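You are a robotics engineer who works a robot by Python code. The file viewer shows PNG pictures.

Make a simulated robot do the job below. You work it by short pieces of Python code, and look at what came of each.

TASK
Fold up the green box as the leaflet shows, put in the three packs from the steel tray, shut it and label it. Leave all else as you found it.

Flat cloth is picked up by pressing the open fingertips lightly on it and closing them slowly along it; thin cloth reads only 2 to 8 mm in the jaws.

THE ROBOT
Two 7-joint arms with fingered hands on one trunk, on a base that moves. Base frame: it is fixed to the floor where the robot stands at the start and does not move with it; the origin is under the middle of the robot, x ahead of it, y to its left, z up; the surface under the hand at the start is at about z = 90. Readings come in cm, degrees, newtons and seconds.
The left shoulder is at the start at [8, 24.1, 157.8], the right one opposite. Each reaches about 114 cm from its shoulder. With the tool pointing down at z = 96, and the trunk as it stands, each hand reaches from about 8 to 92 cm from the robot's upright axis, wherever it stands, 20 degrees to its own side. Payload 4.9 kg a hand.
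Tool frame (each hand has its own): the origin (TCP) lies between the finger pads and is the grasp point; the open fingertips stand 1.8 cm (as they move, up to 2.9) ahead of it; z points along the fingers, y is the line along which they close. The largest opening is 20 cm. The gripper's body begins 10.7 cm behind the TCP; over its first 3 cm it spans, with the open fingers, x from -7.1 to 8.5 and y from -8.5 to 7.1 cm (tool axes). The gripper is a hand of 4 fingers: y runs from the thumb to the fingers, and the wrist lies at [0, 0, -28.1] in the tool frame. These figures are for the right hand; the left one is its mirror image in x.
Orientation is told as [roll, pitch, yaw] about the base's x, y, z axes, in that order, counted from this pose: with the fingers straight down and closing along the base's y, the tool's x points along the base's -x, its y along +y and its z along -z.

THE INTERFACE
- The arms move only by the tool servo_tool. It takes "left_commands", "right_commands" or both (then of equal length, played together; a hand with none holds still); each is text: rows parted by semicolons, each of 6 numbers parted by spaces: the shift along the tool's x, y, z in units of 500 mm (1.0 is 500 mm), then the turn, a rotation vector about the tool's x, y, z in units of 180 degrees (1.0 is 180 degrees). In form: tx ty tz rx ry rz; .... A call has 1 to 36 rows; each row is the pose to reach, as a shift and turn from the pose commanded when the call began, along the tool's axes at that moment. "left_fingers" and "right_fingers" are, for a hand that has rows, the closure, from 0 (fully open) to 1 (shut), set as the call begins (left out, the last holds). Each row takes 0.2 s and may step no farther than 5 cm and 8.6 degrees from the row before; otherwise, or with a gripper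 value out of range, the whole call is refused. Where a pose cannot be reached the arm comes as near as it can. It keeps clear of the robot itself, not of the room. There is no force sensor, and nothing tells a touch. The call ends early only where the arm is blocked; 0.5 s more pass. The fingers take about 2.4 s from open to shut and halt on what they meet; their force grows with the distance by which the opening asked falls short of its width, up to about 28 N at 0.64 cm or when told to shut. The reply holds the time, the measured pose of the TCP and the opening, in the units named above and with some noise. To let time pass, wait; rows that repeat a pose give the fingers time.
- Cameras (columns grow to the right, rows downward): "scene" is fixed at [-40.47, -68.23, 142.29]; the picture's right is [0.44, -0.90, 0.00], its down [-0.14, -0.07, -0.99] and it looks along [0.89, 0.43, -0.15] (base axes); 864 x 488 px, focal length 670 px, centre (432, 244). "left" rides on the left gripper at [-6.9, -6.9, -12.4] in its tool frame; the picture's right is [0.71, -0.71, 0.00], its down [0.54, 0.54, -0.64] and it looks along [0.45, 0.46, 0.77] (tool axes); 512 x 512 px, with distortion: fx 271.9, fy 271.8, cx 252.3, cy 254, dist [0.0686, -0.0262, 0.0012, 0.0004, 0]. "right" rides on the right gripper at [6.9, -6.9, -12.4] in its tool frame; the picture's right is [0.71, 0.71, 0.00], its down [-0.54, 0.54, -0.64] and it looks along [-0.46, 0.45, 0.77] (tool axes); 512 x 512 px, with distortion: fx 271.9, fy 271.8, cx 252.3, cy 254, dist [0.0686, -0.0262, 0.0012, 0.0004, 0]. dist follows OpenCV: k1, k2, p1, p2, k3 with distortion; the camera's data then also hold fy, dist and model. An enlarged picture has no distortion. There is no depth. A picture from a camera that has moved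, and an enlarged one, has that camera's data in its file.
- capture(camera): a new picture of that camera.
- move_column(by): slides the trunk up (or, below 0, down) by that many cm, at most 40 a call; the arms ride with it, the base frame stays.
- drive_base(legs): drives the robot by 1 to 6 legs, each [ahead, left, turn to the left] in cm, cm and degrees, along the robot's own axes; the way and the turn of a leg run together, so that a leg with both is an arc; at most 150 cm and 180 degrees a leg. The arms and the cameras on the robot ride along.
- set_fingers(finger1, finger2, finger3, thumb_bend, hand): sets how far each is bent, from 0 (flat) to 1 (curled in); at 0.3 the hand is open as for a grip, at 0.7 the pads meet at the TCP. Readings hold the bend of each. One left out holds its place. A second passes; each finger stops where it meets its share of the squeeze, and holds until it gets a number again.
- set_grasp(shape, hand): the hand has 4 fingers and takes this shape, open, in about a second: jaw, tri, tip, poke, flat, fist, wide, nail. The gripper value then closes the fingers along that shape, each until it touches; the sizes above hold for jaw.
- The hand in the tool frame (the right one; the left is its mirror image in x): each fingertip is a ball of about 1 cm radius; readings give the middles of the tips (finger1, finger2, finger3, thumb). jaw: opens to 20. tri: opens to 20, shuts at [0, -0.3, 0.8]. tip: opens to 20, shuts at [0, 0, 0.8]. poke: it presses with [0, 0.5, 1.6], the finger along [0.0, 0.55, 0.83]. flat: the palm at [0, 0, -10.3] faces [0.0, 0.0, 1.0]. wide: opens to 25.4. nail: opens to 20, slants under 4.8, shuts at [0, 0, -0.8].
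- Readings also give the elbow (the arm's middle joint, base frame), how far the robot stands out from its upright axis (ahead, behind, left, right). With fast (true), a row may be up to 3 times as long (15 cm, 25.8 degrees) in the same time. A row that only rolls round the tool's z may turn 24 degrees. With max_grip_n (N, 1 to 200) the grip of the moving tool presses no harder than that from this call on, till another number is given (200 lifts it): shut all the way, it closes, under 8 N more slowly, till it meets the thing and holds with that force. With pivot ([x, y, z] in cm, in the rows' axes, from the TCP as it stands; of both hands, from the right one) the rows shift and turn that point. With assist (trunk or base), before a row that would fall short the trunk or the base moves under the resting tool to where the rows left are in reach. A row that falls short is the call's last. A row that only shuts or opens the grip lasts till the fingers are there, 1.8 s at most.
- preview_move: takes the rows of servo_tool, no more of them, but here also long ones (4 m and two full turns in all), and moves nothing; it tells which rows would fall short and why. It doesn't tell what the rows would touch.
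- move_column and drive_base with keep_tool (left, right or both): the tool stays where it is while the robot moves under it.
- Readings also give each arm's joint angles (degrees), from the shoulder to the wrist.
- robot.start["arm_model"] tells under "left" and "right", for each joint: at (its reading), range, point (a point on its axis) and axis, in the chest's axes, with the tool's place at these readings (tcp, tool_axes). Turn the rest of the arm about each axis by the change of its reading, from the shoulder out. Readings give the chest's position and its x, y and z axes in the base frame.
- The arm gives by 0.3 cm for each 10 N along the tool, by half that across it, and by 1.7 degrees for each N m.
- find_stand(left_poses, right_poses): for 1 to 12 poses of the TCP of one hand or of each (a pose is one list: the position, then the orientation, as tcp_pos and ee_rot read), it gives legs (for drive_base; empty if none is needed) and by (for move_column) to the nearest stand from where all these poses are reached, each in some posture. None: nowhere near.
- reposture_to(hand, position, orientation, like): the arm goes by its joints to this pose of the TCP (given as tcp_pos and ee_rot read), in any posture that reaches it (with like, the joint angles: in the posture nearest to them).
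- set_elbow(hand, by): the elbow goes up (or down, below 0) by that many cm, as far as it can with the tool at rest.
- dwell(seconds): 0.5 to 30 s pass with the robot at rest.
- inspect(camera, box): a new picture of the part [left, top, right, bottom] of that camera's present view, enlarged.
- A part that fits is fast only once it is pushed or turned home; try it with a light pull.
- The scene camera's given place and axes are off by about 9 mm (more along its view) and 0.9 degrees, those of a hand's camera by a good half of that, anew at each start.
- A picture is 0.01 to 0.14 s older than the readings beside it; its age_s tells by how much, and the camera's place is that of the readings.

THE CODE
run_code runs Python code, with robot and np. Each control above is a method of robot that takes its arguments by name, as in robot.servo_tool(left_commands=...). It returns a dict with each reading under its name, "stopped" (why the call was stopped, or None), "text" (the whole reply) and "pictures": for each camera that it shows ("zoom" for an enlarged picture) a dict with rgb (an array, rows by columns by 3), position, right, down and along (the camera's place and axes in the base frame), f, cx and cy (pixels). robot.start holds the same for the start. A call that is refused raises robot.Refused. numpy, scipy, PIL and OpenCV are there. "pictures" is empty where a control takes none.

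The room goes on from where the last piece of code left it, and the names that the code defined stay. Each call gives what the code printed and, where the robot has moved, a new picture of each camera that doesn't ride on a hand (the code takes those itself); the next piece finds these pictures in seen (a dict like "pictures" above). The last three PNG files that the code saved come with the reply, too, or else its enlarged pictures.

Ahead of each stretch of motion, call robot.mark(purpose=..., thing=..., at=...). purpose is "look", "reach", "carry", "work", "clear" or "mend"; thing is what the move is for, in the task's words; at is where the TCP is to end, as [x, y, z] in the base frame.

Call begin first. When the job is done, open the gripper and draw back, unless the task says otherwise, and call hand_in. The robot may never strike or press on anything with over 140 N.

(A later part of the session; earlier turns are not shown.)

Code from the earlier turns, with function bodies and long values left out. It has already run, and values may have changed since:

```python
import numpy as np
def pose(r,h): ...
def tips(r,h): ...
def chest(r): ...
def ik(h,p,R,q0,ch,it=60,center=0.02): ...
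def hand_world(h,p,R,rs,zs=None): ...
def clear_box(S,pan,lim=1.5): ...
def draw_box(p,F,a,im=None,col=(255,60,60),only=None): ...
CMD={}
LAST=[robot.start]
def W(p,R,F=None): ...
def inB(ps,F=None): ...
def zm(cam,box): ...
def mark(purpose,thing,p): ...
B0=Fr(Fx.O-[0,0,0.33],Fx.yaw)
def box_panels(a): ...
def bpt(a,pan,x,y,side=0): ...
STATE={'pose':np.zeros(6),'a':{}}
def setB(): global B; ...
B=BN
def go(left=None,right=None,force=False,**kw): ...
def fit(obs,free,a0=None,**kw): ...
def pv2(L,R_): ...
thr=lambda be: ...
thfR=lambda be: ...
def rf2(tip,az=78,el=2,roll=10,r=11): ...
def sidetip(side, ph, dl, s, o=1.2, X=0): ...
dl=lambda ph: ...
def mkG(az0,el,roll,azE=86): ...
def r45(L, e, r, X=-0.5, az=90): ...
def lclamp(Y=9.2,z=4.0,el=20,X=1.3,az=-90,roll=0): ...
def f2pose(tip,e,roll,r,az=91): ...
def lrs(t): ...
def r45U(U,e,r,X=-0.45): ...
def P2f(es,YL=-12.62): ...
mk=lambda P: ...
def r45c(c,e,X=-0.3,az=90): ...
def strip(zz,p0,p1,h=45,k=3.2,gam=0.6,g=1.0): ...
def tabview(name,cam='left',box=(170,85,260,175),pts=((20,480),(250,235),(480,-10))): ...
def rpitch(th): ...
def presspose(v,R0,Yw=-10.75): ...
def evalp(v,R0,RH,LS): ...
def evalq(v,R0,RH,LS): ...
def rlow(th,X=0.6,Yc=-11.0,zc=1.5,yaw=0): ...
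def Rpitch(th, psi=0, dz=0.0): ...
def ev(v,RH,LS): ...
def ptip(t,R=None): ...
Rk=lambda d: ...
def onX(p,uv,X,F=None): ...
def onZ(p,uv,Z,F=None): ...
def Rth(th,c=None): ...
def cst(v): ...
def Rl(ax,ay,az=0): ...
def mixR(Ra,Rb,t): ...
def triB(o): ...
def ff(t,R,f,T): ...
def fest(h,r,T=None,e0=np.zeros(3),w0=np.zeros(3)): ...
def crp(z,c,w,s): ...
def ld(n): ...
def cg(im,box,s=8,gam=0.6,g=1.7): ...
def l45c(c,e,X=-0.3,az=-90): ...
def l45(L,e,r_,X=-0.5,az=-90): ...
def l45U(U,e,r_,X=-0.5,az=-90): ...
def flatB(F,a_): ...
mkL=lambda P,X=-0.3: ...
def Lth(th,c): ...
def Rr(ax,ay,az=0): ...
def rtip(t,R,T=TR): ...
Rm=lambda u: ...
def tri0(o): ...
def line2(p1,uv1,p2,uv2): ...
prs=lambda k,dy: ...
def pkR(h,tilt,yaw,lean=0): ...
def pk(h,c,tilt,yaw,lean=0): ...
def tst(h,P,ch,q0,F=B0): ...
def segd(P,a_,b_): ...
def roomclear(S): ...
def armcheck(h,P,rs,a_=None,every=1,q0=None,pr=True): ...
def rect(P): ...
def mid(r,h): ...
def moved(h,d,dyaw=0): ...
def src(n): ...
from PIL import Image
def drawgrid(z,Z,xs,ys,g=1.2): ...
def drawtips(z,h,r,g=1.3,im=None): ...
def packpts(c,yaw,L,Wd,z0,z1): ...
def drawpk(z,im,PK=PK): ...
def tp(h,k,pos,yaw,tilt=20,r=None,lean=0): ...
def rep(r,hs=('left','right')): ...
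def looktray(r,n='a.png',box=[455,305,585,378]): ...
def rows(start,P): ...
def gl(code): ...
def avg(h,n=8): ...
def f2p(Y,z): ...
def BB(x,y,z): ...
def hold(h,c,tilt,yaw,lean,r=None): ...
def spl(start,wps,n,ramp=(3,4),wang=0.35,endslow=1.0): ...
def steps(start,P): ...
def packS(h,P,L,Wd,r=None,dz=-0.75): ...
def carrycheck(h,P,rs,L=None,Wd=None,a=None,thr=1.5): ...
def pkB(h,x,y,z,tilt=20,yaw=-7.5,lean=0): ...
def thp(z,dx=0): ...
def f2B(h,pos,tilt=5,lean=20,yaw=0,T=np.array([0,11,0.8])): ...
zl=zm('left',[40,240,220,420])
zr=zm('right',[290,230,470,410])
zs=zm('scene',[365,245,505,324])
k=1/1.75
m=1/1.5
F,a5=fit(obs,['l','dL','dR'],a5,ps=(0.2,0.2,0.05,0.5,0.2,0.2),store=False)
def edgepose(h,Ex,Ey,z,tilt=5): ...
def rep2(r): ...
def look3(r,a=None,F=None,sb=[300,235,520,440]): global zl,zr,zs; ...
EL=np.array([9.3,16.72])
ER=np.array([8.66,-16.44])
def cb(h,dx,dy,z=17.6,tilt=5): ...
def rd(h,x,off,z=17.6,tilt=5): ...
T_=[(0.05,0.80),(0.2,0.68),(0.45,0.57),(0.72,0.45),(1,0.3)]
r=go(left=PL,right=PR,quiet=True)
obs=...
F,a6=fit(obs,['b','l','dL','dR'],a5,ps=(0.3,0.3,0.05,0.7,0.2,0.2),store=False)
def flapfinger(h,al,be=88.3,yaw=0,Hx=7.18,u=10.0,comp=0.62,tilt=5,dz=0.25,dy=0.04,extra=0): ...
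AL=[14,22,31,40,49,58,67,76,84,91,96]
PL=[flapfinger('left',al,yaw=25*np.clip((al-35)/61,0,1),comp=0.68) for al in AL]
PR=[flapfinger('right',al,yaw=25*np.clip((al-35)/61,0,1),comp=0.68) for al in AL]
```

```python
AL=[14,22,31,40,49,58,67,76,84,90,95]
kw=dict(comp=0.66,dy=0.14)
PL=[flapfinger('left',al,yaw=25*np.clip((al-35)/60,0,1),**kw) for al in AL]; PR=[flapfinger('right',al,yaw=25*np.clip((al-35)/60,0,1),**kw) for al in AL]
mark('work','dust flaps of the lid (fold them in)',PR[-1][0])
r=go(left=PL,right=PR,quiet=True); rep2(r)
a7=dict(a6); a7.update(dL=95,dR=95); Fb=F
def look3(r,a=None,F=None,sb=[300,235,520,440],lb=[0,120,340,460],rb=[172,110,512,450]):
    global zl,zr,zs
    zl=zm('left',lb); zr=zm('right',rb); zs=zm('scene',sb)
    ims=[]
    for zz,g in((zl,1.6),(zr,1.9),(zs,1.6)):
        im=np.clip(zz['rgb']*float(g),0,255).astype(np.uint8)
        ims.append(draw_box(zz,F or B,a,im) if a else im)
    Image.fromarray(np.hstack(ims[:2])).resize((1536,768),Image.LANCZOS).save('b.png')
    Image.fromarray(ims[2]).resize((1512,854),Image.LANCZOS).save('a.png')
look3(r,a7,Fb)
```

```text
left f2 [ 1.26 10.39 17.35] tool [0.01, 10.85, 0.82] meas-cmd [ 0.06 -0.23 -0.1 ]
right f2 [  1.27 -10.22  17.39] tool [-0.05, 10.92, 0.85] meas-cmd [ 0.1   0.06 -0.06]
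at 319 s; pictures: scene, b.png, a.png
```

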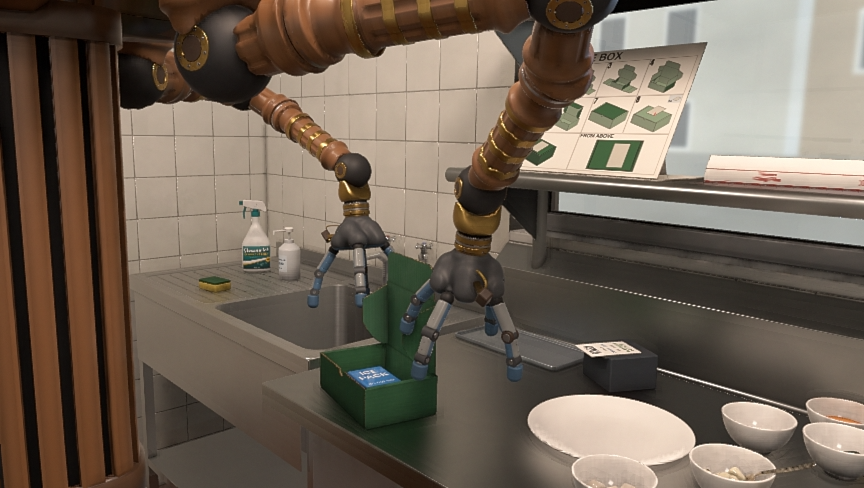

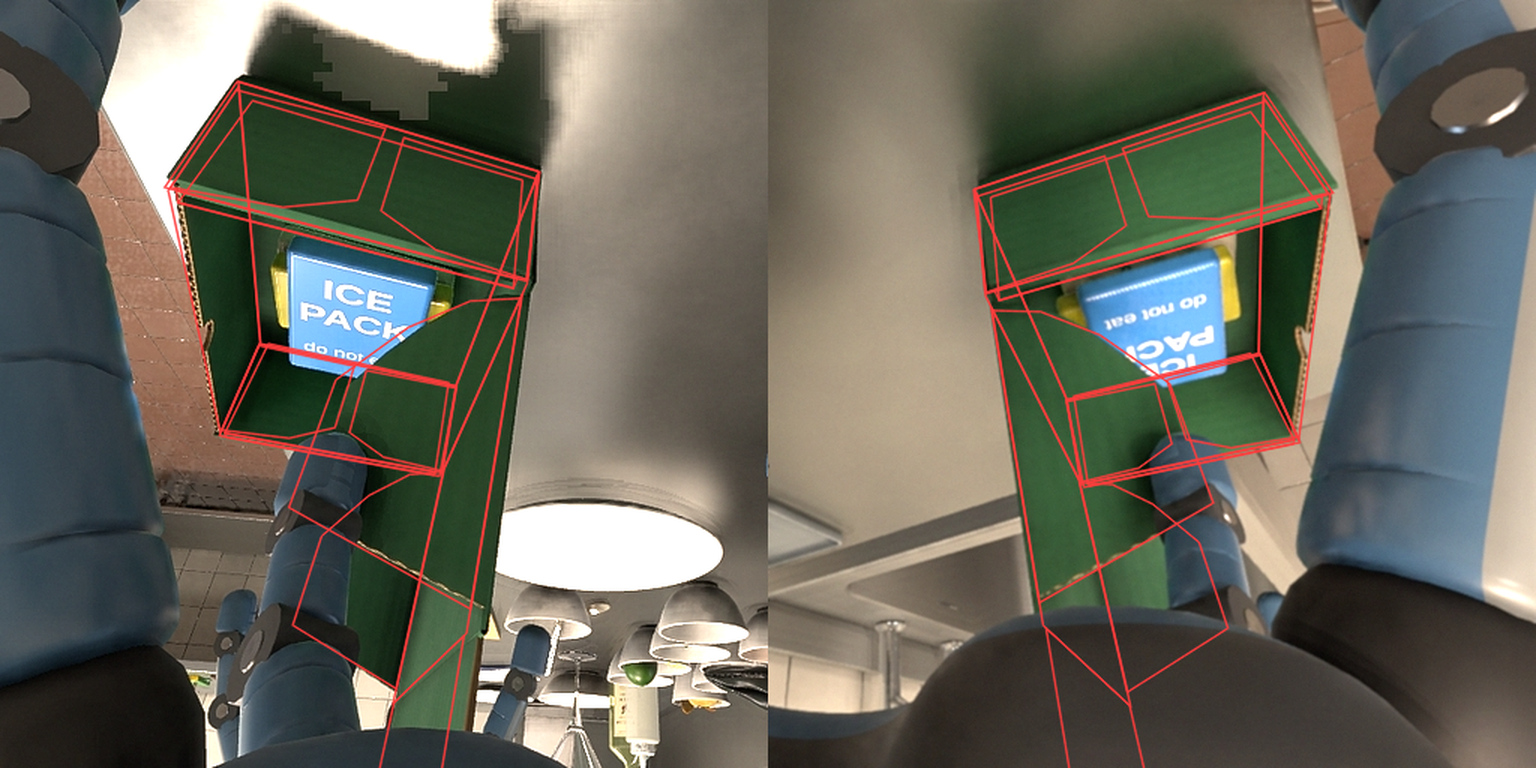

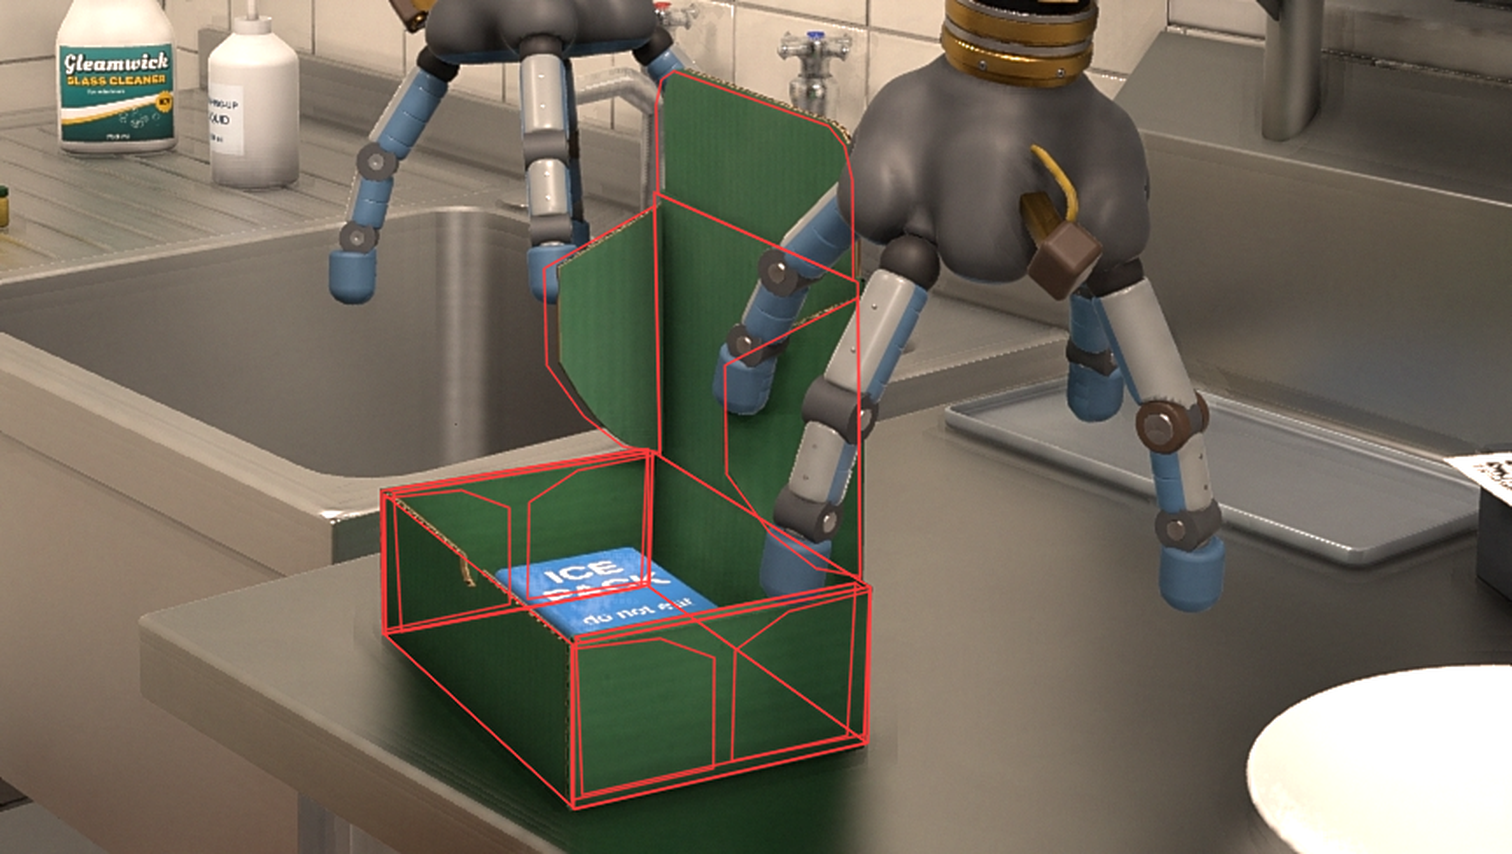

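```python
r=LAST[0]
zl=zm('left',[100,220,260,380]); zr=zm('right',[270,210,430,370]); zs=zm('scene',[345,275,475,348.4])
Image.fromarray(np.hstack([drawtips(zl,'left',r,2.6),drawtips(zr,'right',r,3.0)])).resize((1536,768),Image.LANCZOS).save('b.png')
Image.fromarray(drawtips(zs,'right',r,im=drawtips(zs,'left',r,2.0))).resize((1512,854),Image.LANCZOS).save('a.png')
```

```text
at 319 s; pictures: b.png, a.png
```

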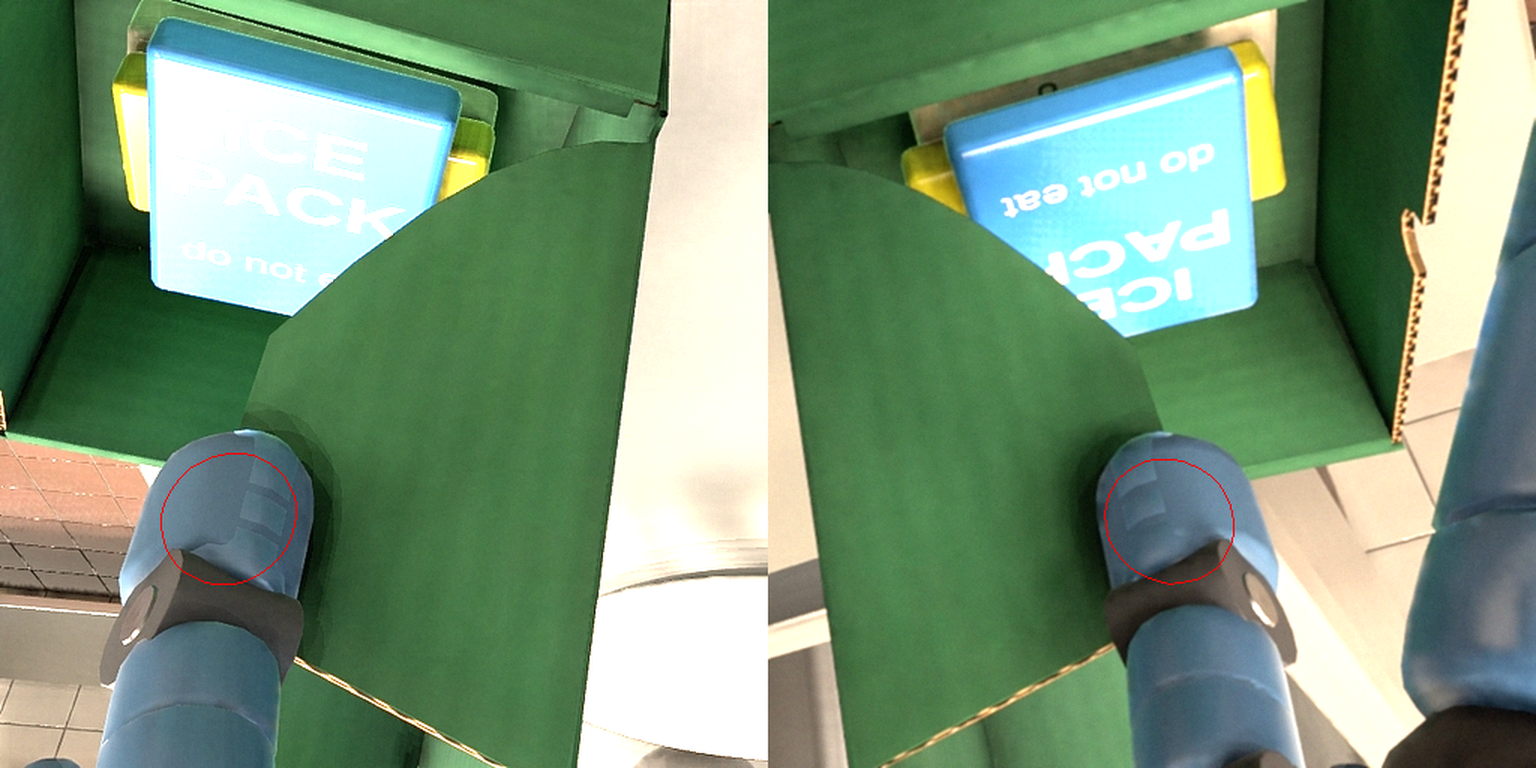

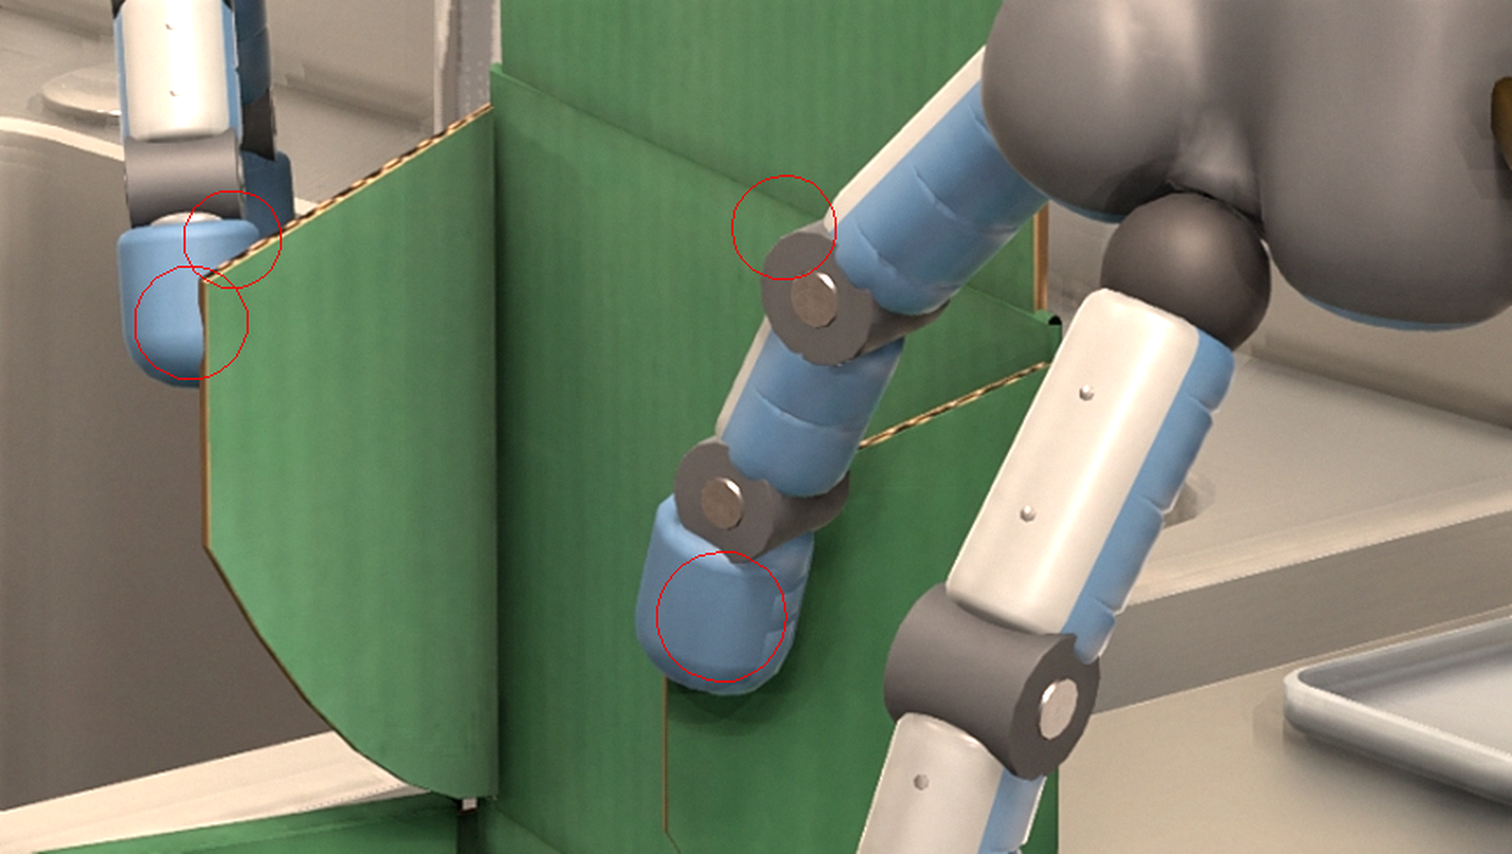

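```python
obs=[(zl,(270*m,338*m),'dL',20.3,16.4,0),(zr,((1134-768)*m,350*m),'dR',20.3,-16.4,0),(zs,(203*k,279*k),'dL',25.2,16.4,0),(zs,(206*k,545*k),'dL',20.3,16.4,0),(zs,(666*k,830*k),'dR',20.3,-16.4,0),(zs,(494*k,66*k),'lid',28.1,10.05,0),(zs,(1055*k,318*k),'lid',28.1,-10.05,0),
(zl,(650*m,143*m),'lid',14.5,10.05,0)]
F,a7=fit(obs,['b','l','dL','dR'],a7,pose0=[-0.93,-3.48,0.05,-6.72,0,0],ps=(0.1,0.1,0.05,0.4,0.2,0.2),store=False)
for nm,y in(('dL',16.4),('dR',-16.4)):
    print(nm,[B.b(F.w(bpt(a7,nm,x,y,0))).round(2) for x in(20.3,25.2)], B.b(F.w(bpt(a7,'lid',24.3,np.sign(y)*10.05,0))).round(2), B.b(F.w(bpt(a7,'lid',14.3,np.sign(y)*10.05,0))).round(2))
```

```text
pose [-0.91 -3.32  0.05 -7.32 -0.08 -0.09] {'b': (np.float64(87.9), np.float64(1.1)), 'l': (np.float64(2.0), np.float64(1.4)), 'dL': (np.float64(100.4), np.float64(1.4)), 'dR': (np.float64(98.4), np.float64(2.1))} res mm [0.6 1.  0.2 1.2 1.1 1.  0.2 0.7]
dL [array([ 0.95,  9.14, 13.5 ]), array([ 0.95,  9.14, 18.45])] [ 7.25 10.32 17.53] [ 7.25 10.3   7.43]
dR [array([ 0.96, -9.07, 13.53]), array([ 0.96, -9.06, 18.48])] [ 7.31 -9.98 17.56] [  7.3  -10.     7.46]
at 319 s; pictures: none, as the robot has not moved
```

```python
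c0={h:(lambda P:P[0]+P[1]@np.array([0,11,0.8]))(inB(CMD[h])) for h in('left','right')}
def carry_lid(h,be):
    s_=1 if h=='left' else -1; b_=np.radians(be); Hx=7.28-0.2*min(1,(90-be)/20)
    u=9.93; n=7.28-c0[h][0]; dz=c0[h][2]-(7.44+u)
    return f2B(h,[Hx-u*np.cos(b_)-n*np.sin(b_),c0[h][1],7.44+u*np.sin(b_)-n*np.cos(b_)+dz],5+5*(90-be)/50,10,-s_*25)
BE=[88,84,79,73,67,61,55,50,46,43,41.5]
PL=[carry_lid('left',b_) for b_ in BE]; PR=[carry_lid('right',b_) for b_ in BE]
print(c0,pv2(PL,PR)); 
a8=dict(a7); a8.update(b=90,l=48.5)
for h,P in(('left',PL),('right',PR)):
    S=hand_world(h,*P[-1],[11,11,11,11]); print(clear_box(np.c_[B.b(S[:,:3]),S[:,3]],box_panels(a8)),roomclear(np.c_[B0.b(S[:,:3]),S[:,3]]),(B.b(S[:,:3])[:,2]-S[:,3]).min())
mark('work','lid of the green box (swing it down with the dust flaps inside)',PR[-1][0])
r=go(left=PL,right=PR,quiet=True); rep2(r); look3(r,a8,F)
```

```text
{'left': array([ 1.1 , 10.5 , 17.47]), 'right': array([  1.1 , -10.22,  17.47])} every row is in reach
{'efL': 1.2, 'dL': 0.2, 'oL': 0.8, 'sL': 0.6, 'iL': 0.6} {} 4.581493384090143
{'efR': 1.3, 'dR': -0.3, 'oR': 0.9, 'sR': 0.7, 'iR': 0.7} {} 4.581493384090143
left f2 [-4.51 10.39  9.42] tool [0.02, 11.01, 0.84] meas-cmd [-0.06 -0.09 -0.  ]
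right f2 [ -4.31 -10.28   9.51] tool [-0.05, 10.92, 0.85] meas-cmd [ 0.07 -0.01  0.03]
at 322 s; pictures: scene, b.png, a.png
```

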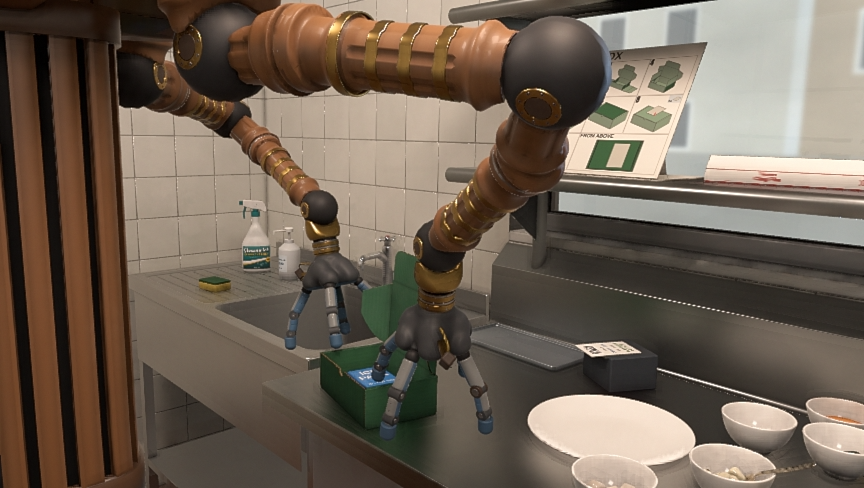

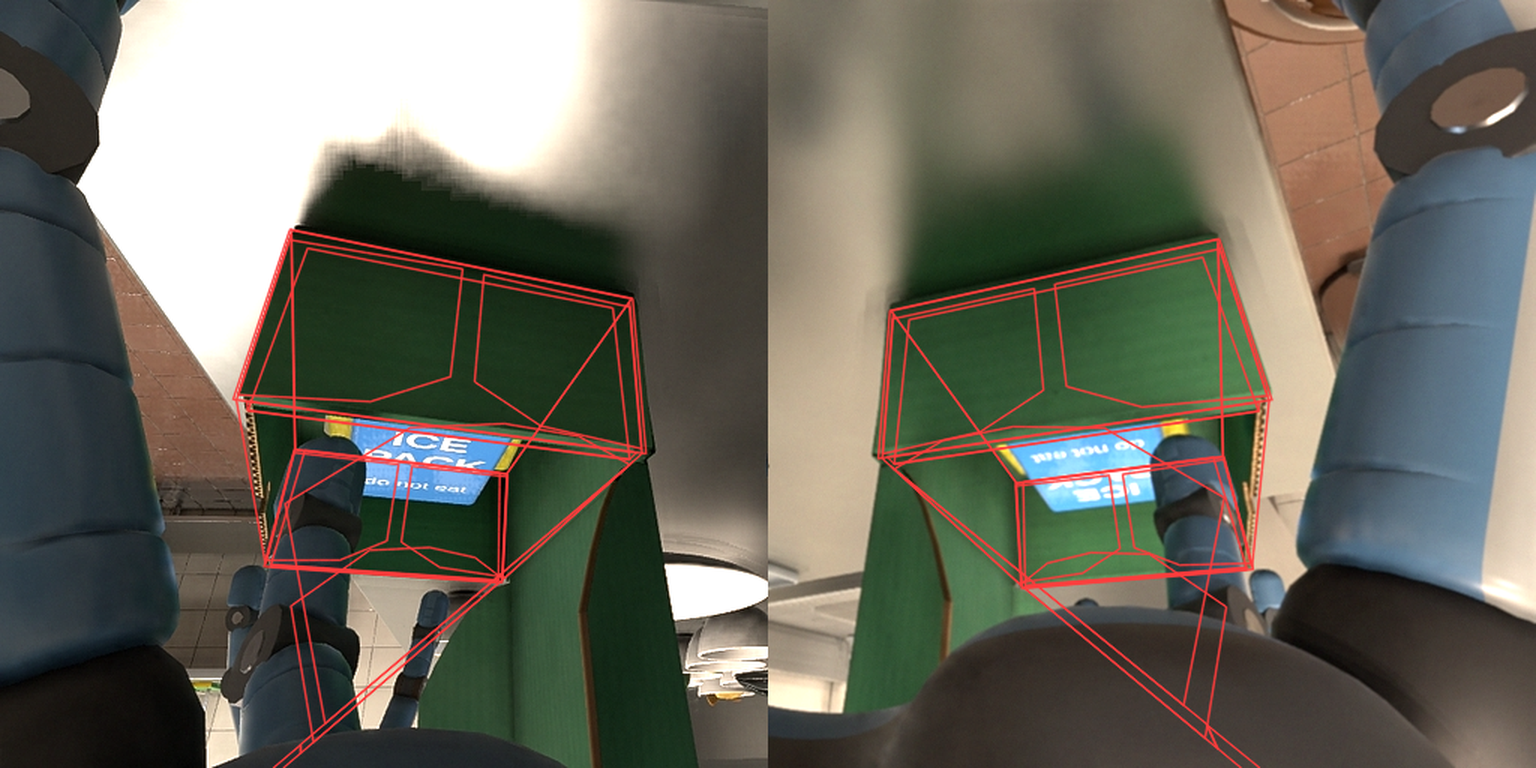

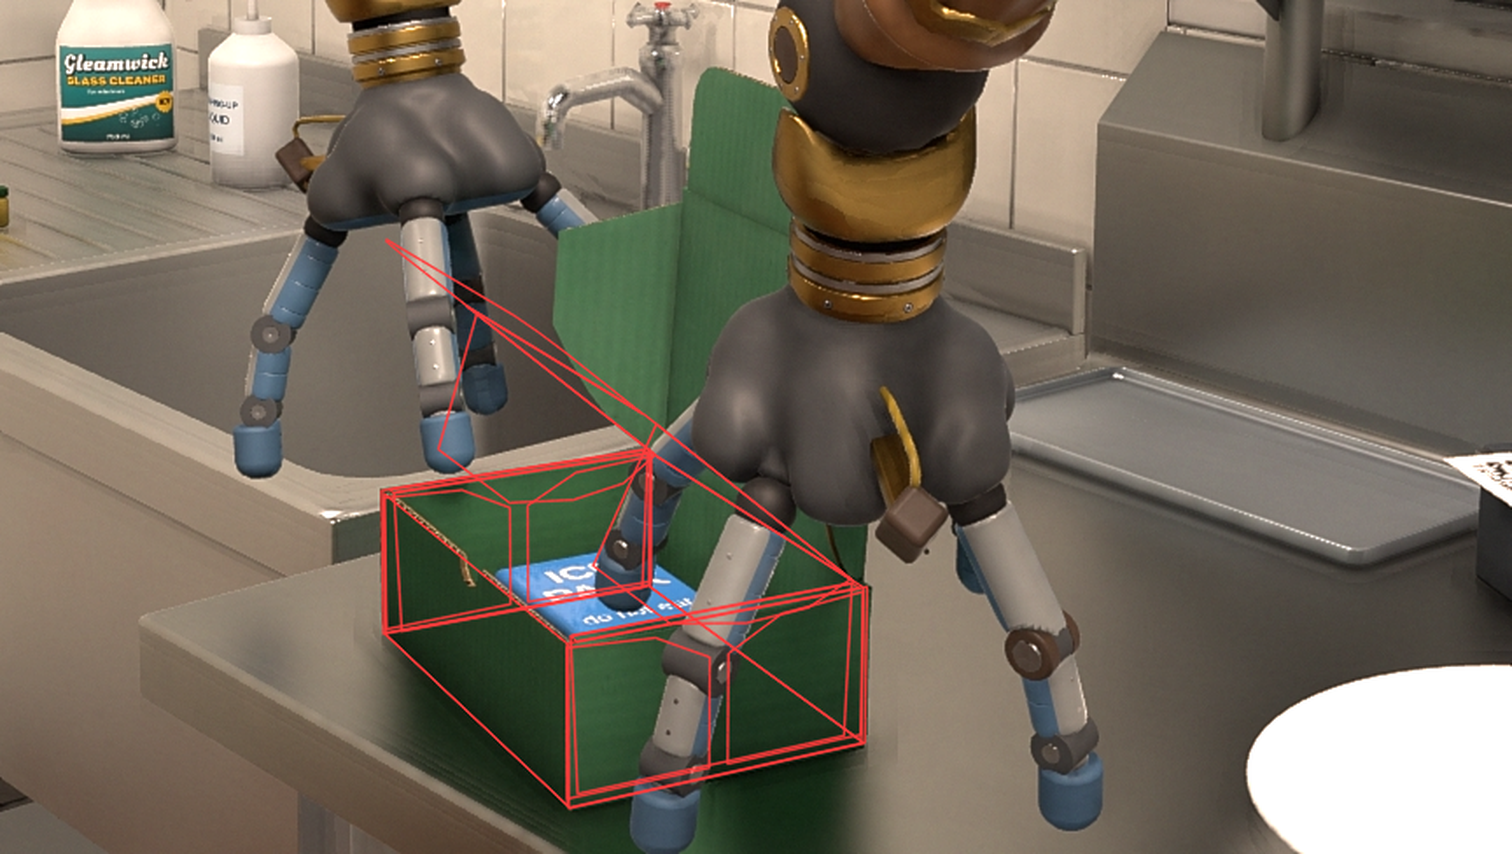

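```python
r=LAST[0]
obs=[(zs,(558*k,232*k),'dL',25.2,16.4,0),(zs,(553*k,322*k),'dL',20.3,16.4,0),(zs,(685*k,186*k),'lid',28.1,10.05,0),(zl,(584*m,608*m),'dL',20.3,16.4,0),(zr,((948-768)*m,598*m),'dR',20.3,-16.4,0),
(zs,(383*k,490*k),'front',-14.5,11.0,0),(zs,(571*k,640*k),'front',-14.5,-11.0,0),(zl,(649*m,456*m),'back',14.3,11.0,0),(zr,((874-768)*m,460*m),'back',14.3,-11.0,0),(zr,((893-768)*m,307*m),'back',7.22,-11.0,0),(zl,(634*m,296*m),'back',7.22,11.0,0)]
a8=dict(a7); a8.update(dL=48,dR=48,l=0,b=87)
F,a8=fit(obs,['b','l','dL','dR'],a8,pose0=[-0.91,-3.32,0.05,-7.32,0,0],ps=(0.2,0.2,0.05,0.5,0.2,0.2),store=False)
for nm,y in(('dL',16.4),('dR',-16.4)):
    print(nm,[B.b(F.w(bpt(a8,nm,x,y,0))).round(2) for x in(20.3,25.2)], B.b(F.w(bpt(a8,'lid',24.3,np.sign(y)*10.05,0))).round(2), B.b(F.w(bpt(a8,'lid',14.3,np.sign(y)*10.05,0))).round(2))
look3(r,a8,F,lb=[0,150,360,510],rb=[152,150,512,510])
```

```text
pose [-0.84 -3.24  0.01 -7.26 -0.01  0.06] {'b': (np.float64(88.0), np.float64(0.9)), 'l': (np.float64(-2.6), np.float64(1.2)), 'dL': (np.float64(46.6), np.float64(1.4)), 'dR': (np.float64(50.0), np.float64(1.5))} res mm [1.1 1.3 2.3 0.5 0.5 0.5 1.1 2.3 1.8 3.  2. ]
dL [array([ 3.1 , 14.76, 13.82]), array([ 3.5 , 14.75, 18.76])] [ 8.09 10.37 17.47] [ 7.29 10.38  7.41]
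dR [array([  2.96, -14.07,  13.81]), array([  3.36, -14.07,  18.75])] [ 8.17 -9.93 17.45] [ 7.36 -9.92  7.39]
at 322 s; pictures: b.png, a.png
```

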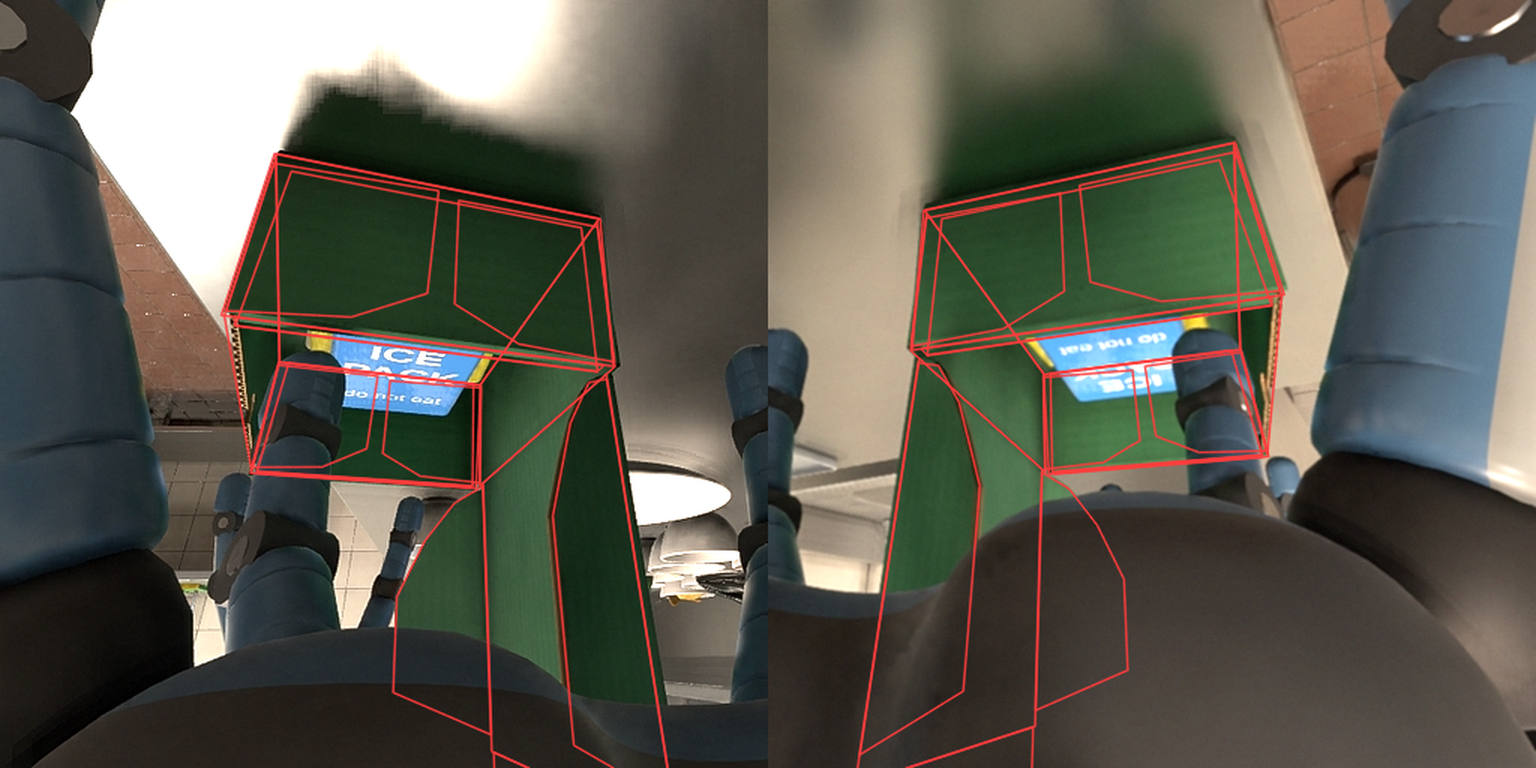

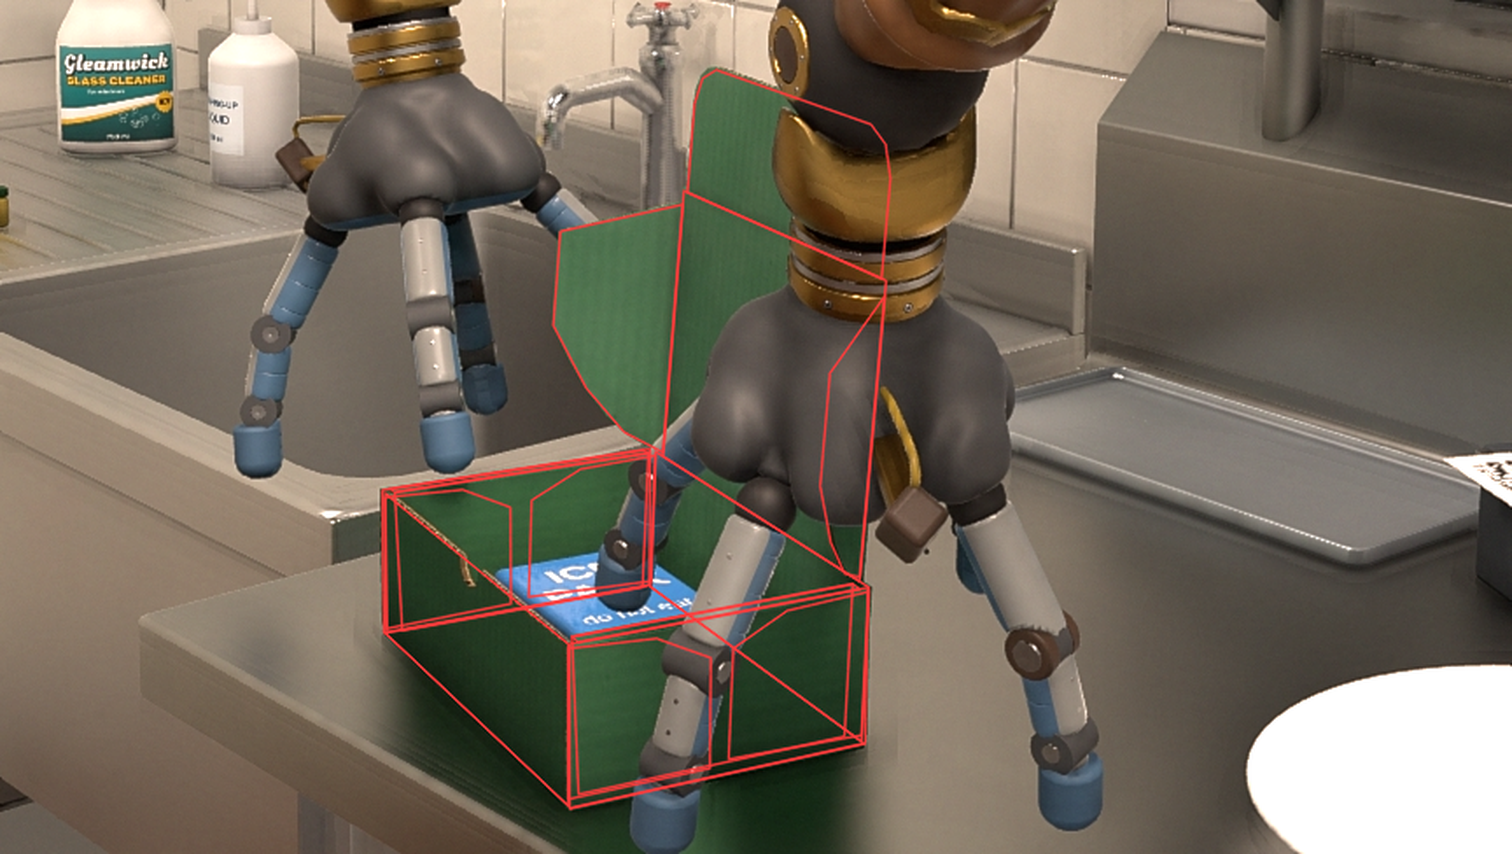

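```python
STATE['pose']=np.array([-0.84,-3.28,0,-7.3,0,0]); setB(); print(B.w(np.zeros(3)),B0.b(B.w(np.zeros(3))))
HZ=7.4
def lidF(be,Hx):
    b_=np.radians(be); U=np.array([-np.cos(b_),0,np.sin(b_)]); N=np.array([-np.sin(b_),0,-np.cos(b_)]); return np.array([Hx,0,HZ]),U,N
def lp(be,Hx,u,n,y): H,U,N=lidF(be,Hx); return H+u*U+n*N+np.array([0,y,0])
def corner(Ap,Bp,zdes):
    # left hand: f1 (tool -x) at Ap, f2 (tool +y) at Bp
    d=Bp-Ap; L=np.linalg.norm(d); d=d/L; z_=zdes-(zdes@d)*d; z_/=np.linalg.norm(z_)
    e=np.cross(z_,d); x_=(d-e)/np.sqrt(2); y_=(d+e)/np.sqrt(2); R=np.c_[x_,y_,z_]; rr=L/np.sqrt(2)
    return Bp-R@np.array([0,rr,0.8]),R,rr
def lidang(be,Hx,**k_):
    a=dict(a8); b_=90-np.degrees(np.arcsin((Hx-7.22)/7.27)); a.update(b=b_,l=180-be-b_); a.update(k_); return a
def clr(h,P,rs,a): S=hand_world(h,*P,rs); return clear_box(np.c_[B.b(S[:,:3]),S[:,3]],box_panels(a))
q0=np.array(LAST[0]['left_joint angles']); ch=chest(LAST[0])
for yb in(1.5,3,4.5):
  for zd in([-0.5,-0.15,-0.85],[-0.5,-0.35,-0.8],[-0.35,-0.3,-0.9]):
    out=[]
    for be in(90,45):
        H,U,N=lidF(be,7.3); zdes=-zd[0]*N+np.array([0,zd[1],0])+zd[2]*U
        p,R,rr=corner(lp(be,7.3,8.6,4.3,11.1),lp(be,7.3,12.2,-1.4,yb),zdes); P=W(p,R)
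        o=ik('left',*P,q0,ch,it=150,center=0.0)
        if be==90: print(yb,zd,'r %.1f'%rr,'z',R[:,2].round(2),'tcp',p.round(1))
        print('    ',be,o[0].round(0),round(o[1],2),clr('left',P,[rr]*4,lidang(be,7.3,dL=95,dR=95)))
```

```text
[67.91 -2.63 89.69] [-0.84 -3.28  0.  ]
1.5 [-0.5, -0.15, -0.85] r 8.3 z [-0.34 -0.5  -0.8 ] tcp [10.8  8.4 15.4]
     90 [  33.   81. -113.   93.  120.  -59.  -73.] 0.0 {'lid': 0.1, 'tuck': 0.6, 'dL': 0.0}
     45 [  50.   79. -124.  132.   36.  -42.  -28.] 0.0 {'lid': 0.1, 'tuck': 0.5, 'dL': 0.0}
1.5 [-0.5, -0.35, -0.8] r 8.3 z [-0.41 -0.52 -0.75] tcp [10.7  8.1 15. ]
     90 [  32.   79. -113.   89.  124.  -64.  -77.] 0.0 {'lid': 0.1, 'tuck': 0.6, 'dL': 0.0}
     45 [  48.   82. -124.  129.   46.  -37.  -33.] 0.0 {'lid': 0.1, 'tuck': 0.6, 'dL': 0.0}
1.5 [-0.35, -0.3, -0.9] r 8.3 z [-0.25 -0.47 -0.85] tcp [11.   8.6 15.9]
     90 [  34.   84. -114.   99.  114.  -54.  -66.] 0.0 {'lid': 0.1, 'tuck': 0.4, 'dL': 0.0}
     45 [  53.   75. -125.  136.   25.  -48.  -24.] 0.0 {'lid': 0.1, 'tuck': 0.4, 'dL': 0.0}
3 [-0.5, -0.15, -0.85] r 7.5 z [-0.29 -0.55 -0.78] tcp [10.2  9.2 15.7]
     90 [  38.   81. -114.   97.  119.  -55.  -70.] 0.0 {'lid': 0.1, 'tuck': 0.5, 'dL': 0.0}
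     45 [  56.   76. -126.  133.   34.  -38.  -30.] 0.0 {'lid': 0.1, 'tuck': 0.4, 'dL': 0.0}
3 [-0.5, -0.35, -0.8] r 7.5 z [-0.36 -0.58 -0.73] tcp [10.1  8.9 15.3]
     90 [  36.   78. -113.   92.  124.  -60.  -76.] 0.0 {'lid': 0.1, 'tuck': 0.6, 'dL': 0.0}
     45 [  53.   80. -125.  129.   45.  -33.  -36.] 0.0 {'lid': 0.1, 'tuck': 0.6, 'dL': 0.0}
3 [-0.35, -0.3, -0.9] r 7.5 z [-0.21 -0.52 -0.83] tcp [10.3  9.4 16.1]
     90 [  38.   84. -115.  102.  113.  -51.  -63.] 0.0 {'lid': 0.1, 'tuck': 0.3, 'dL': 0.0}
     45 [  60.   72. -127.  136.   23.  -44.  -26.] 0.0 {'lid': 0.1, 'tuck': 0.3, 'dL': 0.0}
4.5 [-0.5, -0.15, -0.85] r 6.7 z [-0.22 -0.61 -0.77] tcp [ 9.6 10.1 16. ]
     90 [  42.   81. -114.  102.  117.  -50.  -67.] 0.0 {'lid': 0.1, 'tuck': 0.3, 'dL': 0.0}
     45 [  64.   72. -128.  133.   32.  -34.  -33.] 0.0 {'lid': 0.1, 'tuck': 0.3, 'dL': 0.0}
4.5 [-0.5, -0.35, -0.8] r 6.7 z [-0.3  -0.64 -0.7 ] tcp [ 9.6  9.8 15.5]
     90 [  41.   77. -113.   96.  123.  -56.  -74.] 0.0 {'lid': 0.1, 'tuck': 0.5, 'dL': 0.0}
     45 [  59.   77. -127.  129.   45.  -28.  -40.] 0.0 {'lid': 0.1, 'tuck': 0.5, 'dL': 0.0}
4.5 [-0.35, -0.3, -0.9] r 6.7 z [-0.15 -0.57 -0.81] tcp [ 9.7 10.3 16.3]
     90 [  43.   83. -115.  106.  111.  -46.  -60.] 0.0 {'lid': 0.1, 'tuck': 0.2, 'dL': 0.0}
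     45 [  68.   68. -129.  135.   22.  -39.  -30.] 0.0 {'lid': 0.1, 'tuck': 0.2, 'dL': 0.0}
at 322 s; pictures: none, as the robot has not moved
```

```python
ZD=np.array([-0.45,-0.2,-0.87])
def Hx_(be): return 7.42-0.2*np.clip((90-be)/20,0,1)
def Lgrip(be,du=0,yA=11.05,off=(0,0,0)):
    Hx=Hx_(be); H,U,N=lidF(be,Hx); zdes=-ZD[0]*N+np.array([0,ZD[1],0])+ZD[2]*U
    p,R,rr=corner(lp(be,Hx,9.2+du,4.3,yA),lp(be,Hx,12.0+du,-1.4,yA-8.55),zdes); return W(p+np.array(off),R),rr
def Rflap(be,off=(0,0,0),y=-10.92,du=0):
    return f2B('right',lp(be,Hx_(be),9.6+du,4.3,y)+np.array(off),5+5*np.clip((90-be)/45,0,1),14,25)
Lf,rr=Lgrip(90); print(rr,inB(Lf)[1][:,2])
cL_=1-(rr-1)/10; print('closure',cL_)
mixo=lambda P,Q,t:(Q[0],mixR(P[1],Q[1],t))
wl=[mixo(CMD['left'],Lgrip(90,off=(-5,14.5,-2.5))[0],0.4),mixo(CMD['left'],Lgrip(90,off=(1.5,13,-0.5))[0],0.8),Lgrip(90,off=(4,7.5,0))[0],Lgrip(90,off=(3,3.4,0))[0]]
wr=[Rflap(90,(-4.5,-4.5,-4)),Rflap(90,(0,-6.8,-1)),Rflap(90,(2.8,-5.8,0)),Rflap(90,(3,-3.6,0))]
PL=spl(CMD['left'],wl,13,ramp=(2,1)); PR=spl(CMD['right'],wr,13,ramp=(2,1))
for o in((2.0,2.5,0),(1.1,1.6,0),(0.4,0.75,0),(0,0,0)):
    PL.append(Lgrip(90,off=o)[0]); PR.append(Rflap(90,(o[0],-o[1],0)))
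for be in(86,82,79):
    du=-0.9*(90-be)/45; PL.append(Lgrip(be,du)[0]); PR.append(Rflap(be,du=du))
print(steps(CMD['left'],PL),steps(CMD['right'],PR),pv2(PL,PR))
carrycheck('left',PL[:14],[rr]*4,a=a8); carrycheck('right',PR[:14],[11]*4,a=a8)
for be in(90,70,45):
    du=-0.9*(90-be)/45; a_=lidang(be,Hx_(be),dL=95,dR=95)
    print(be,clr('left',Lgrip(be,du)[0],[rr]*4,a_),clr('right',Rflap(be,du=du),[11]*4,a_))
q=armcheck('left',PL,[rr]*4,None,every=4)
```

```text
7.531019187334473 [-0.3  -0.47 -0.83]
closure 0.34689808126655275
[2.3 4. ] [1.7 1.5] every row is in reach
l 3 [ 4.4 23.3 12.9] {'dL': 1.3} {} pack {}
l 4 [ 6.2 23.7 13.9] {'dL': 1.0} {} pack {}
l 11 [13.8 13.5 16.1] {'dL': 1.4} {} pack {}
l 12 [13.4 12.5 16. ] {'dL': 0.4} {} pack {}
l 13 [12.4 11.6 16. ] {'lid': 1.1, 'tuck': 1.3, 'dL': -0.9} {} pack {}
r 0 [  0.6 -20.7   8.6] {'efR': 1.4, 'oR': 1.0, 'sR': 0.9, 'iR': 0.9} {} pack {}
r 1 [  1.1 -21.5   9. ] {'oR': 1.5, 'sR': 1.5} {} pack {}
r 11 [ 10.9 -25.1  15.2] {'dR': 1.4} {} pack {}
r 12 [ 10.9 -24.3  15.1] {'dR': 0.7} {} pack {}
r 13 [  9.9 -23.2  15.1] {'dR': -0.8} {} pack {}
90 {'lid': 0.1, 'tuck': 0.5, 'dL': -0.0} {'dR': -0.2}
70 {'lid': 0.1, 'tuck': 0.6, 'dL': -0.0} {'dR': -0.2}
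45 {'lid': 0.1, 'tuck': 0.7, 'dL': -0.0, 'oL': 1.4, 'sL': 1.4, 'iL': 1.4} {'dR': -0.2}
l 0 [ 3. 17.  9.] [  49.   86. -128.  125.   62.  -48.  -39.] 0.0 el [-6. 59. 57.] {} 
l 4 [ 8. 19. 14.] [  48.   94. -125.  114.  101.  -44.  -66.] 0.0 el [-5. 58. 64.] {} 
l 8 [15. 15. 16.] [  41.   87. -117.   93.  121.  -59.  -77.] 0.0 el [-1. 54. 59.] {} 
l 12 [14.  7. 16.] [  34.   86. -116.   92.  123.  -58.  -72.] 0.0 el [ 2. 49. 57.] {} 
l 16 [11.  4. 16.] [  33.   87. -117.   98.  121.  -54.  -67.] 0.0 el [ 2. 49. 58.] {} 
l 19 [ 9.  5. 16.] [  36.   91. -121.  109.  109.  -40.  -59.] 0.0 el [ 1. 51. 62.] {}
at 322 s; pictures: scene
```

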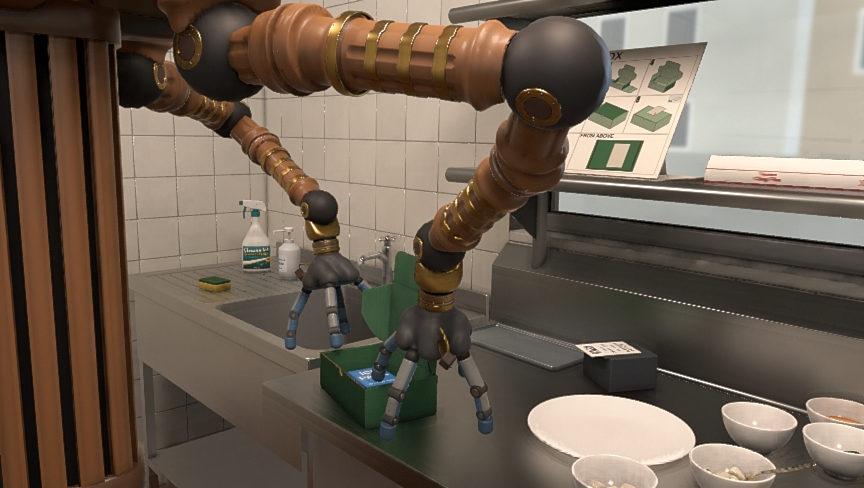

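```python
wl=[mixo(CMD['left'],Lgrip(90,off=(-5.5,15.5,-2.8))[0],0.4),mixo(CMD['left'],Lgrip(90,off=(1.5,14.2,-0.5))[0],0.8),Lgrip(90,off=(4,7.5,0))[0],Lgrip(90,off=(3,3.4,0))[0]]
PL[:13]=spl(CMD['left'],wl,13,ramp=(2,1)); carrycheck('left',PL[:11],[rr]*4,a=a8)
mark('mend','lid and dust flaps of the green box (hold them anew)',PL[-1][0])
r=go(left=PL,right=PR,lf=cL_,quiet=True)
def rep3(r):
    for h,ks in(('left',(0,1)),('right',(1,))):
        print(h,[B.b(tips(r,h))[k_].round(2).tolist() for k_ in ks],'tool',[r[h+'_fingertips'][k_] for k_ in ks],'meas-cmd',(inB(pose(r,h))[0]-inB(CMD[h])[0]).round(2))
rep3(r); print(lp(79,Hx_(79),9,4.3,11.05),lp(79,Hx_(79),11.8,-1.4,2.5))
a9=lidang(79,Hx_(79),dL=95,dR=95); look3(r,a9,lb=[0,100,400,500],rb=[152,100,512,460])
```

```text
left [[1.39, 11.0, 15.47], [6.68, 2.51, 19.16]] tool [[-7.6, 0.11, 0.76], [0.13, 7.45, 0.79]] meas-cmd [ 0.11 -0.02 -0.04]
right [[1.22, -10.77, 15.84]] tool [[0.03, 11.05, 0.7]] meas-cmd [ 0.02  0.18 -0.07]
[ 1.37 11.05 15.41] [ 6.43  2.5  19.25]
at 326 s; pictures: scene, b.png, a.png
```

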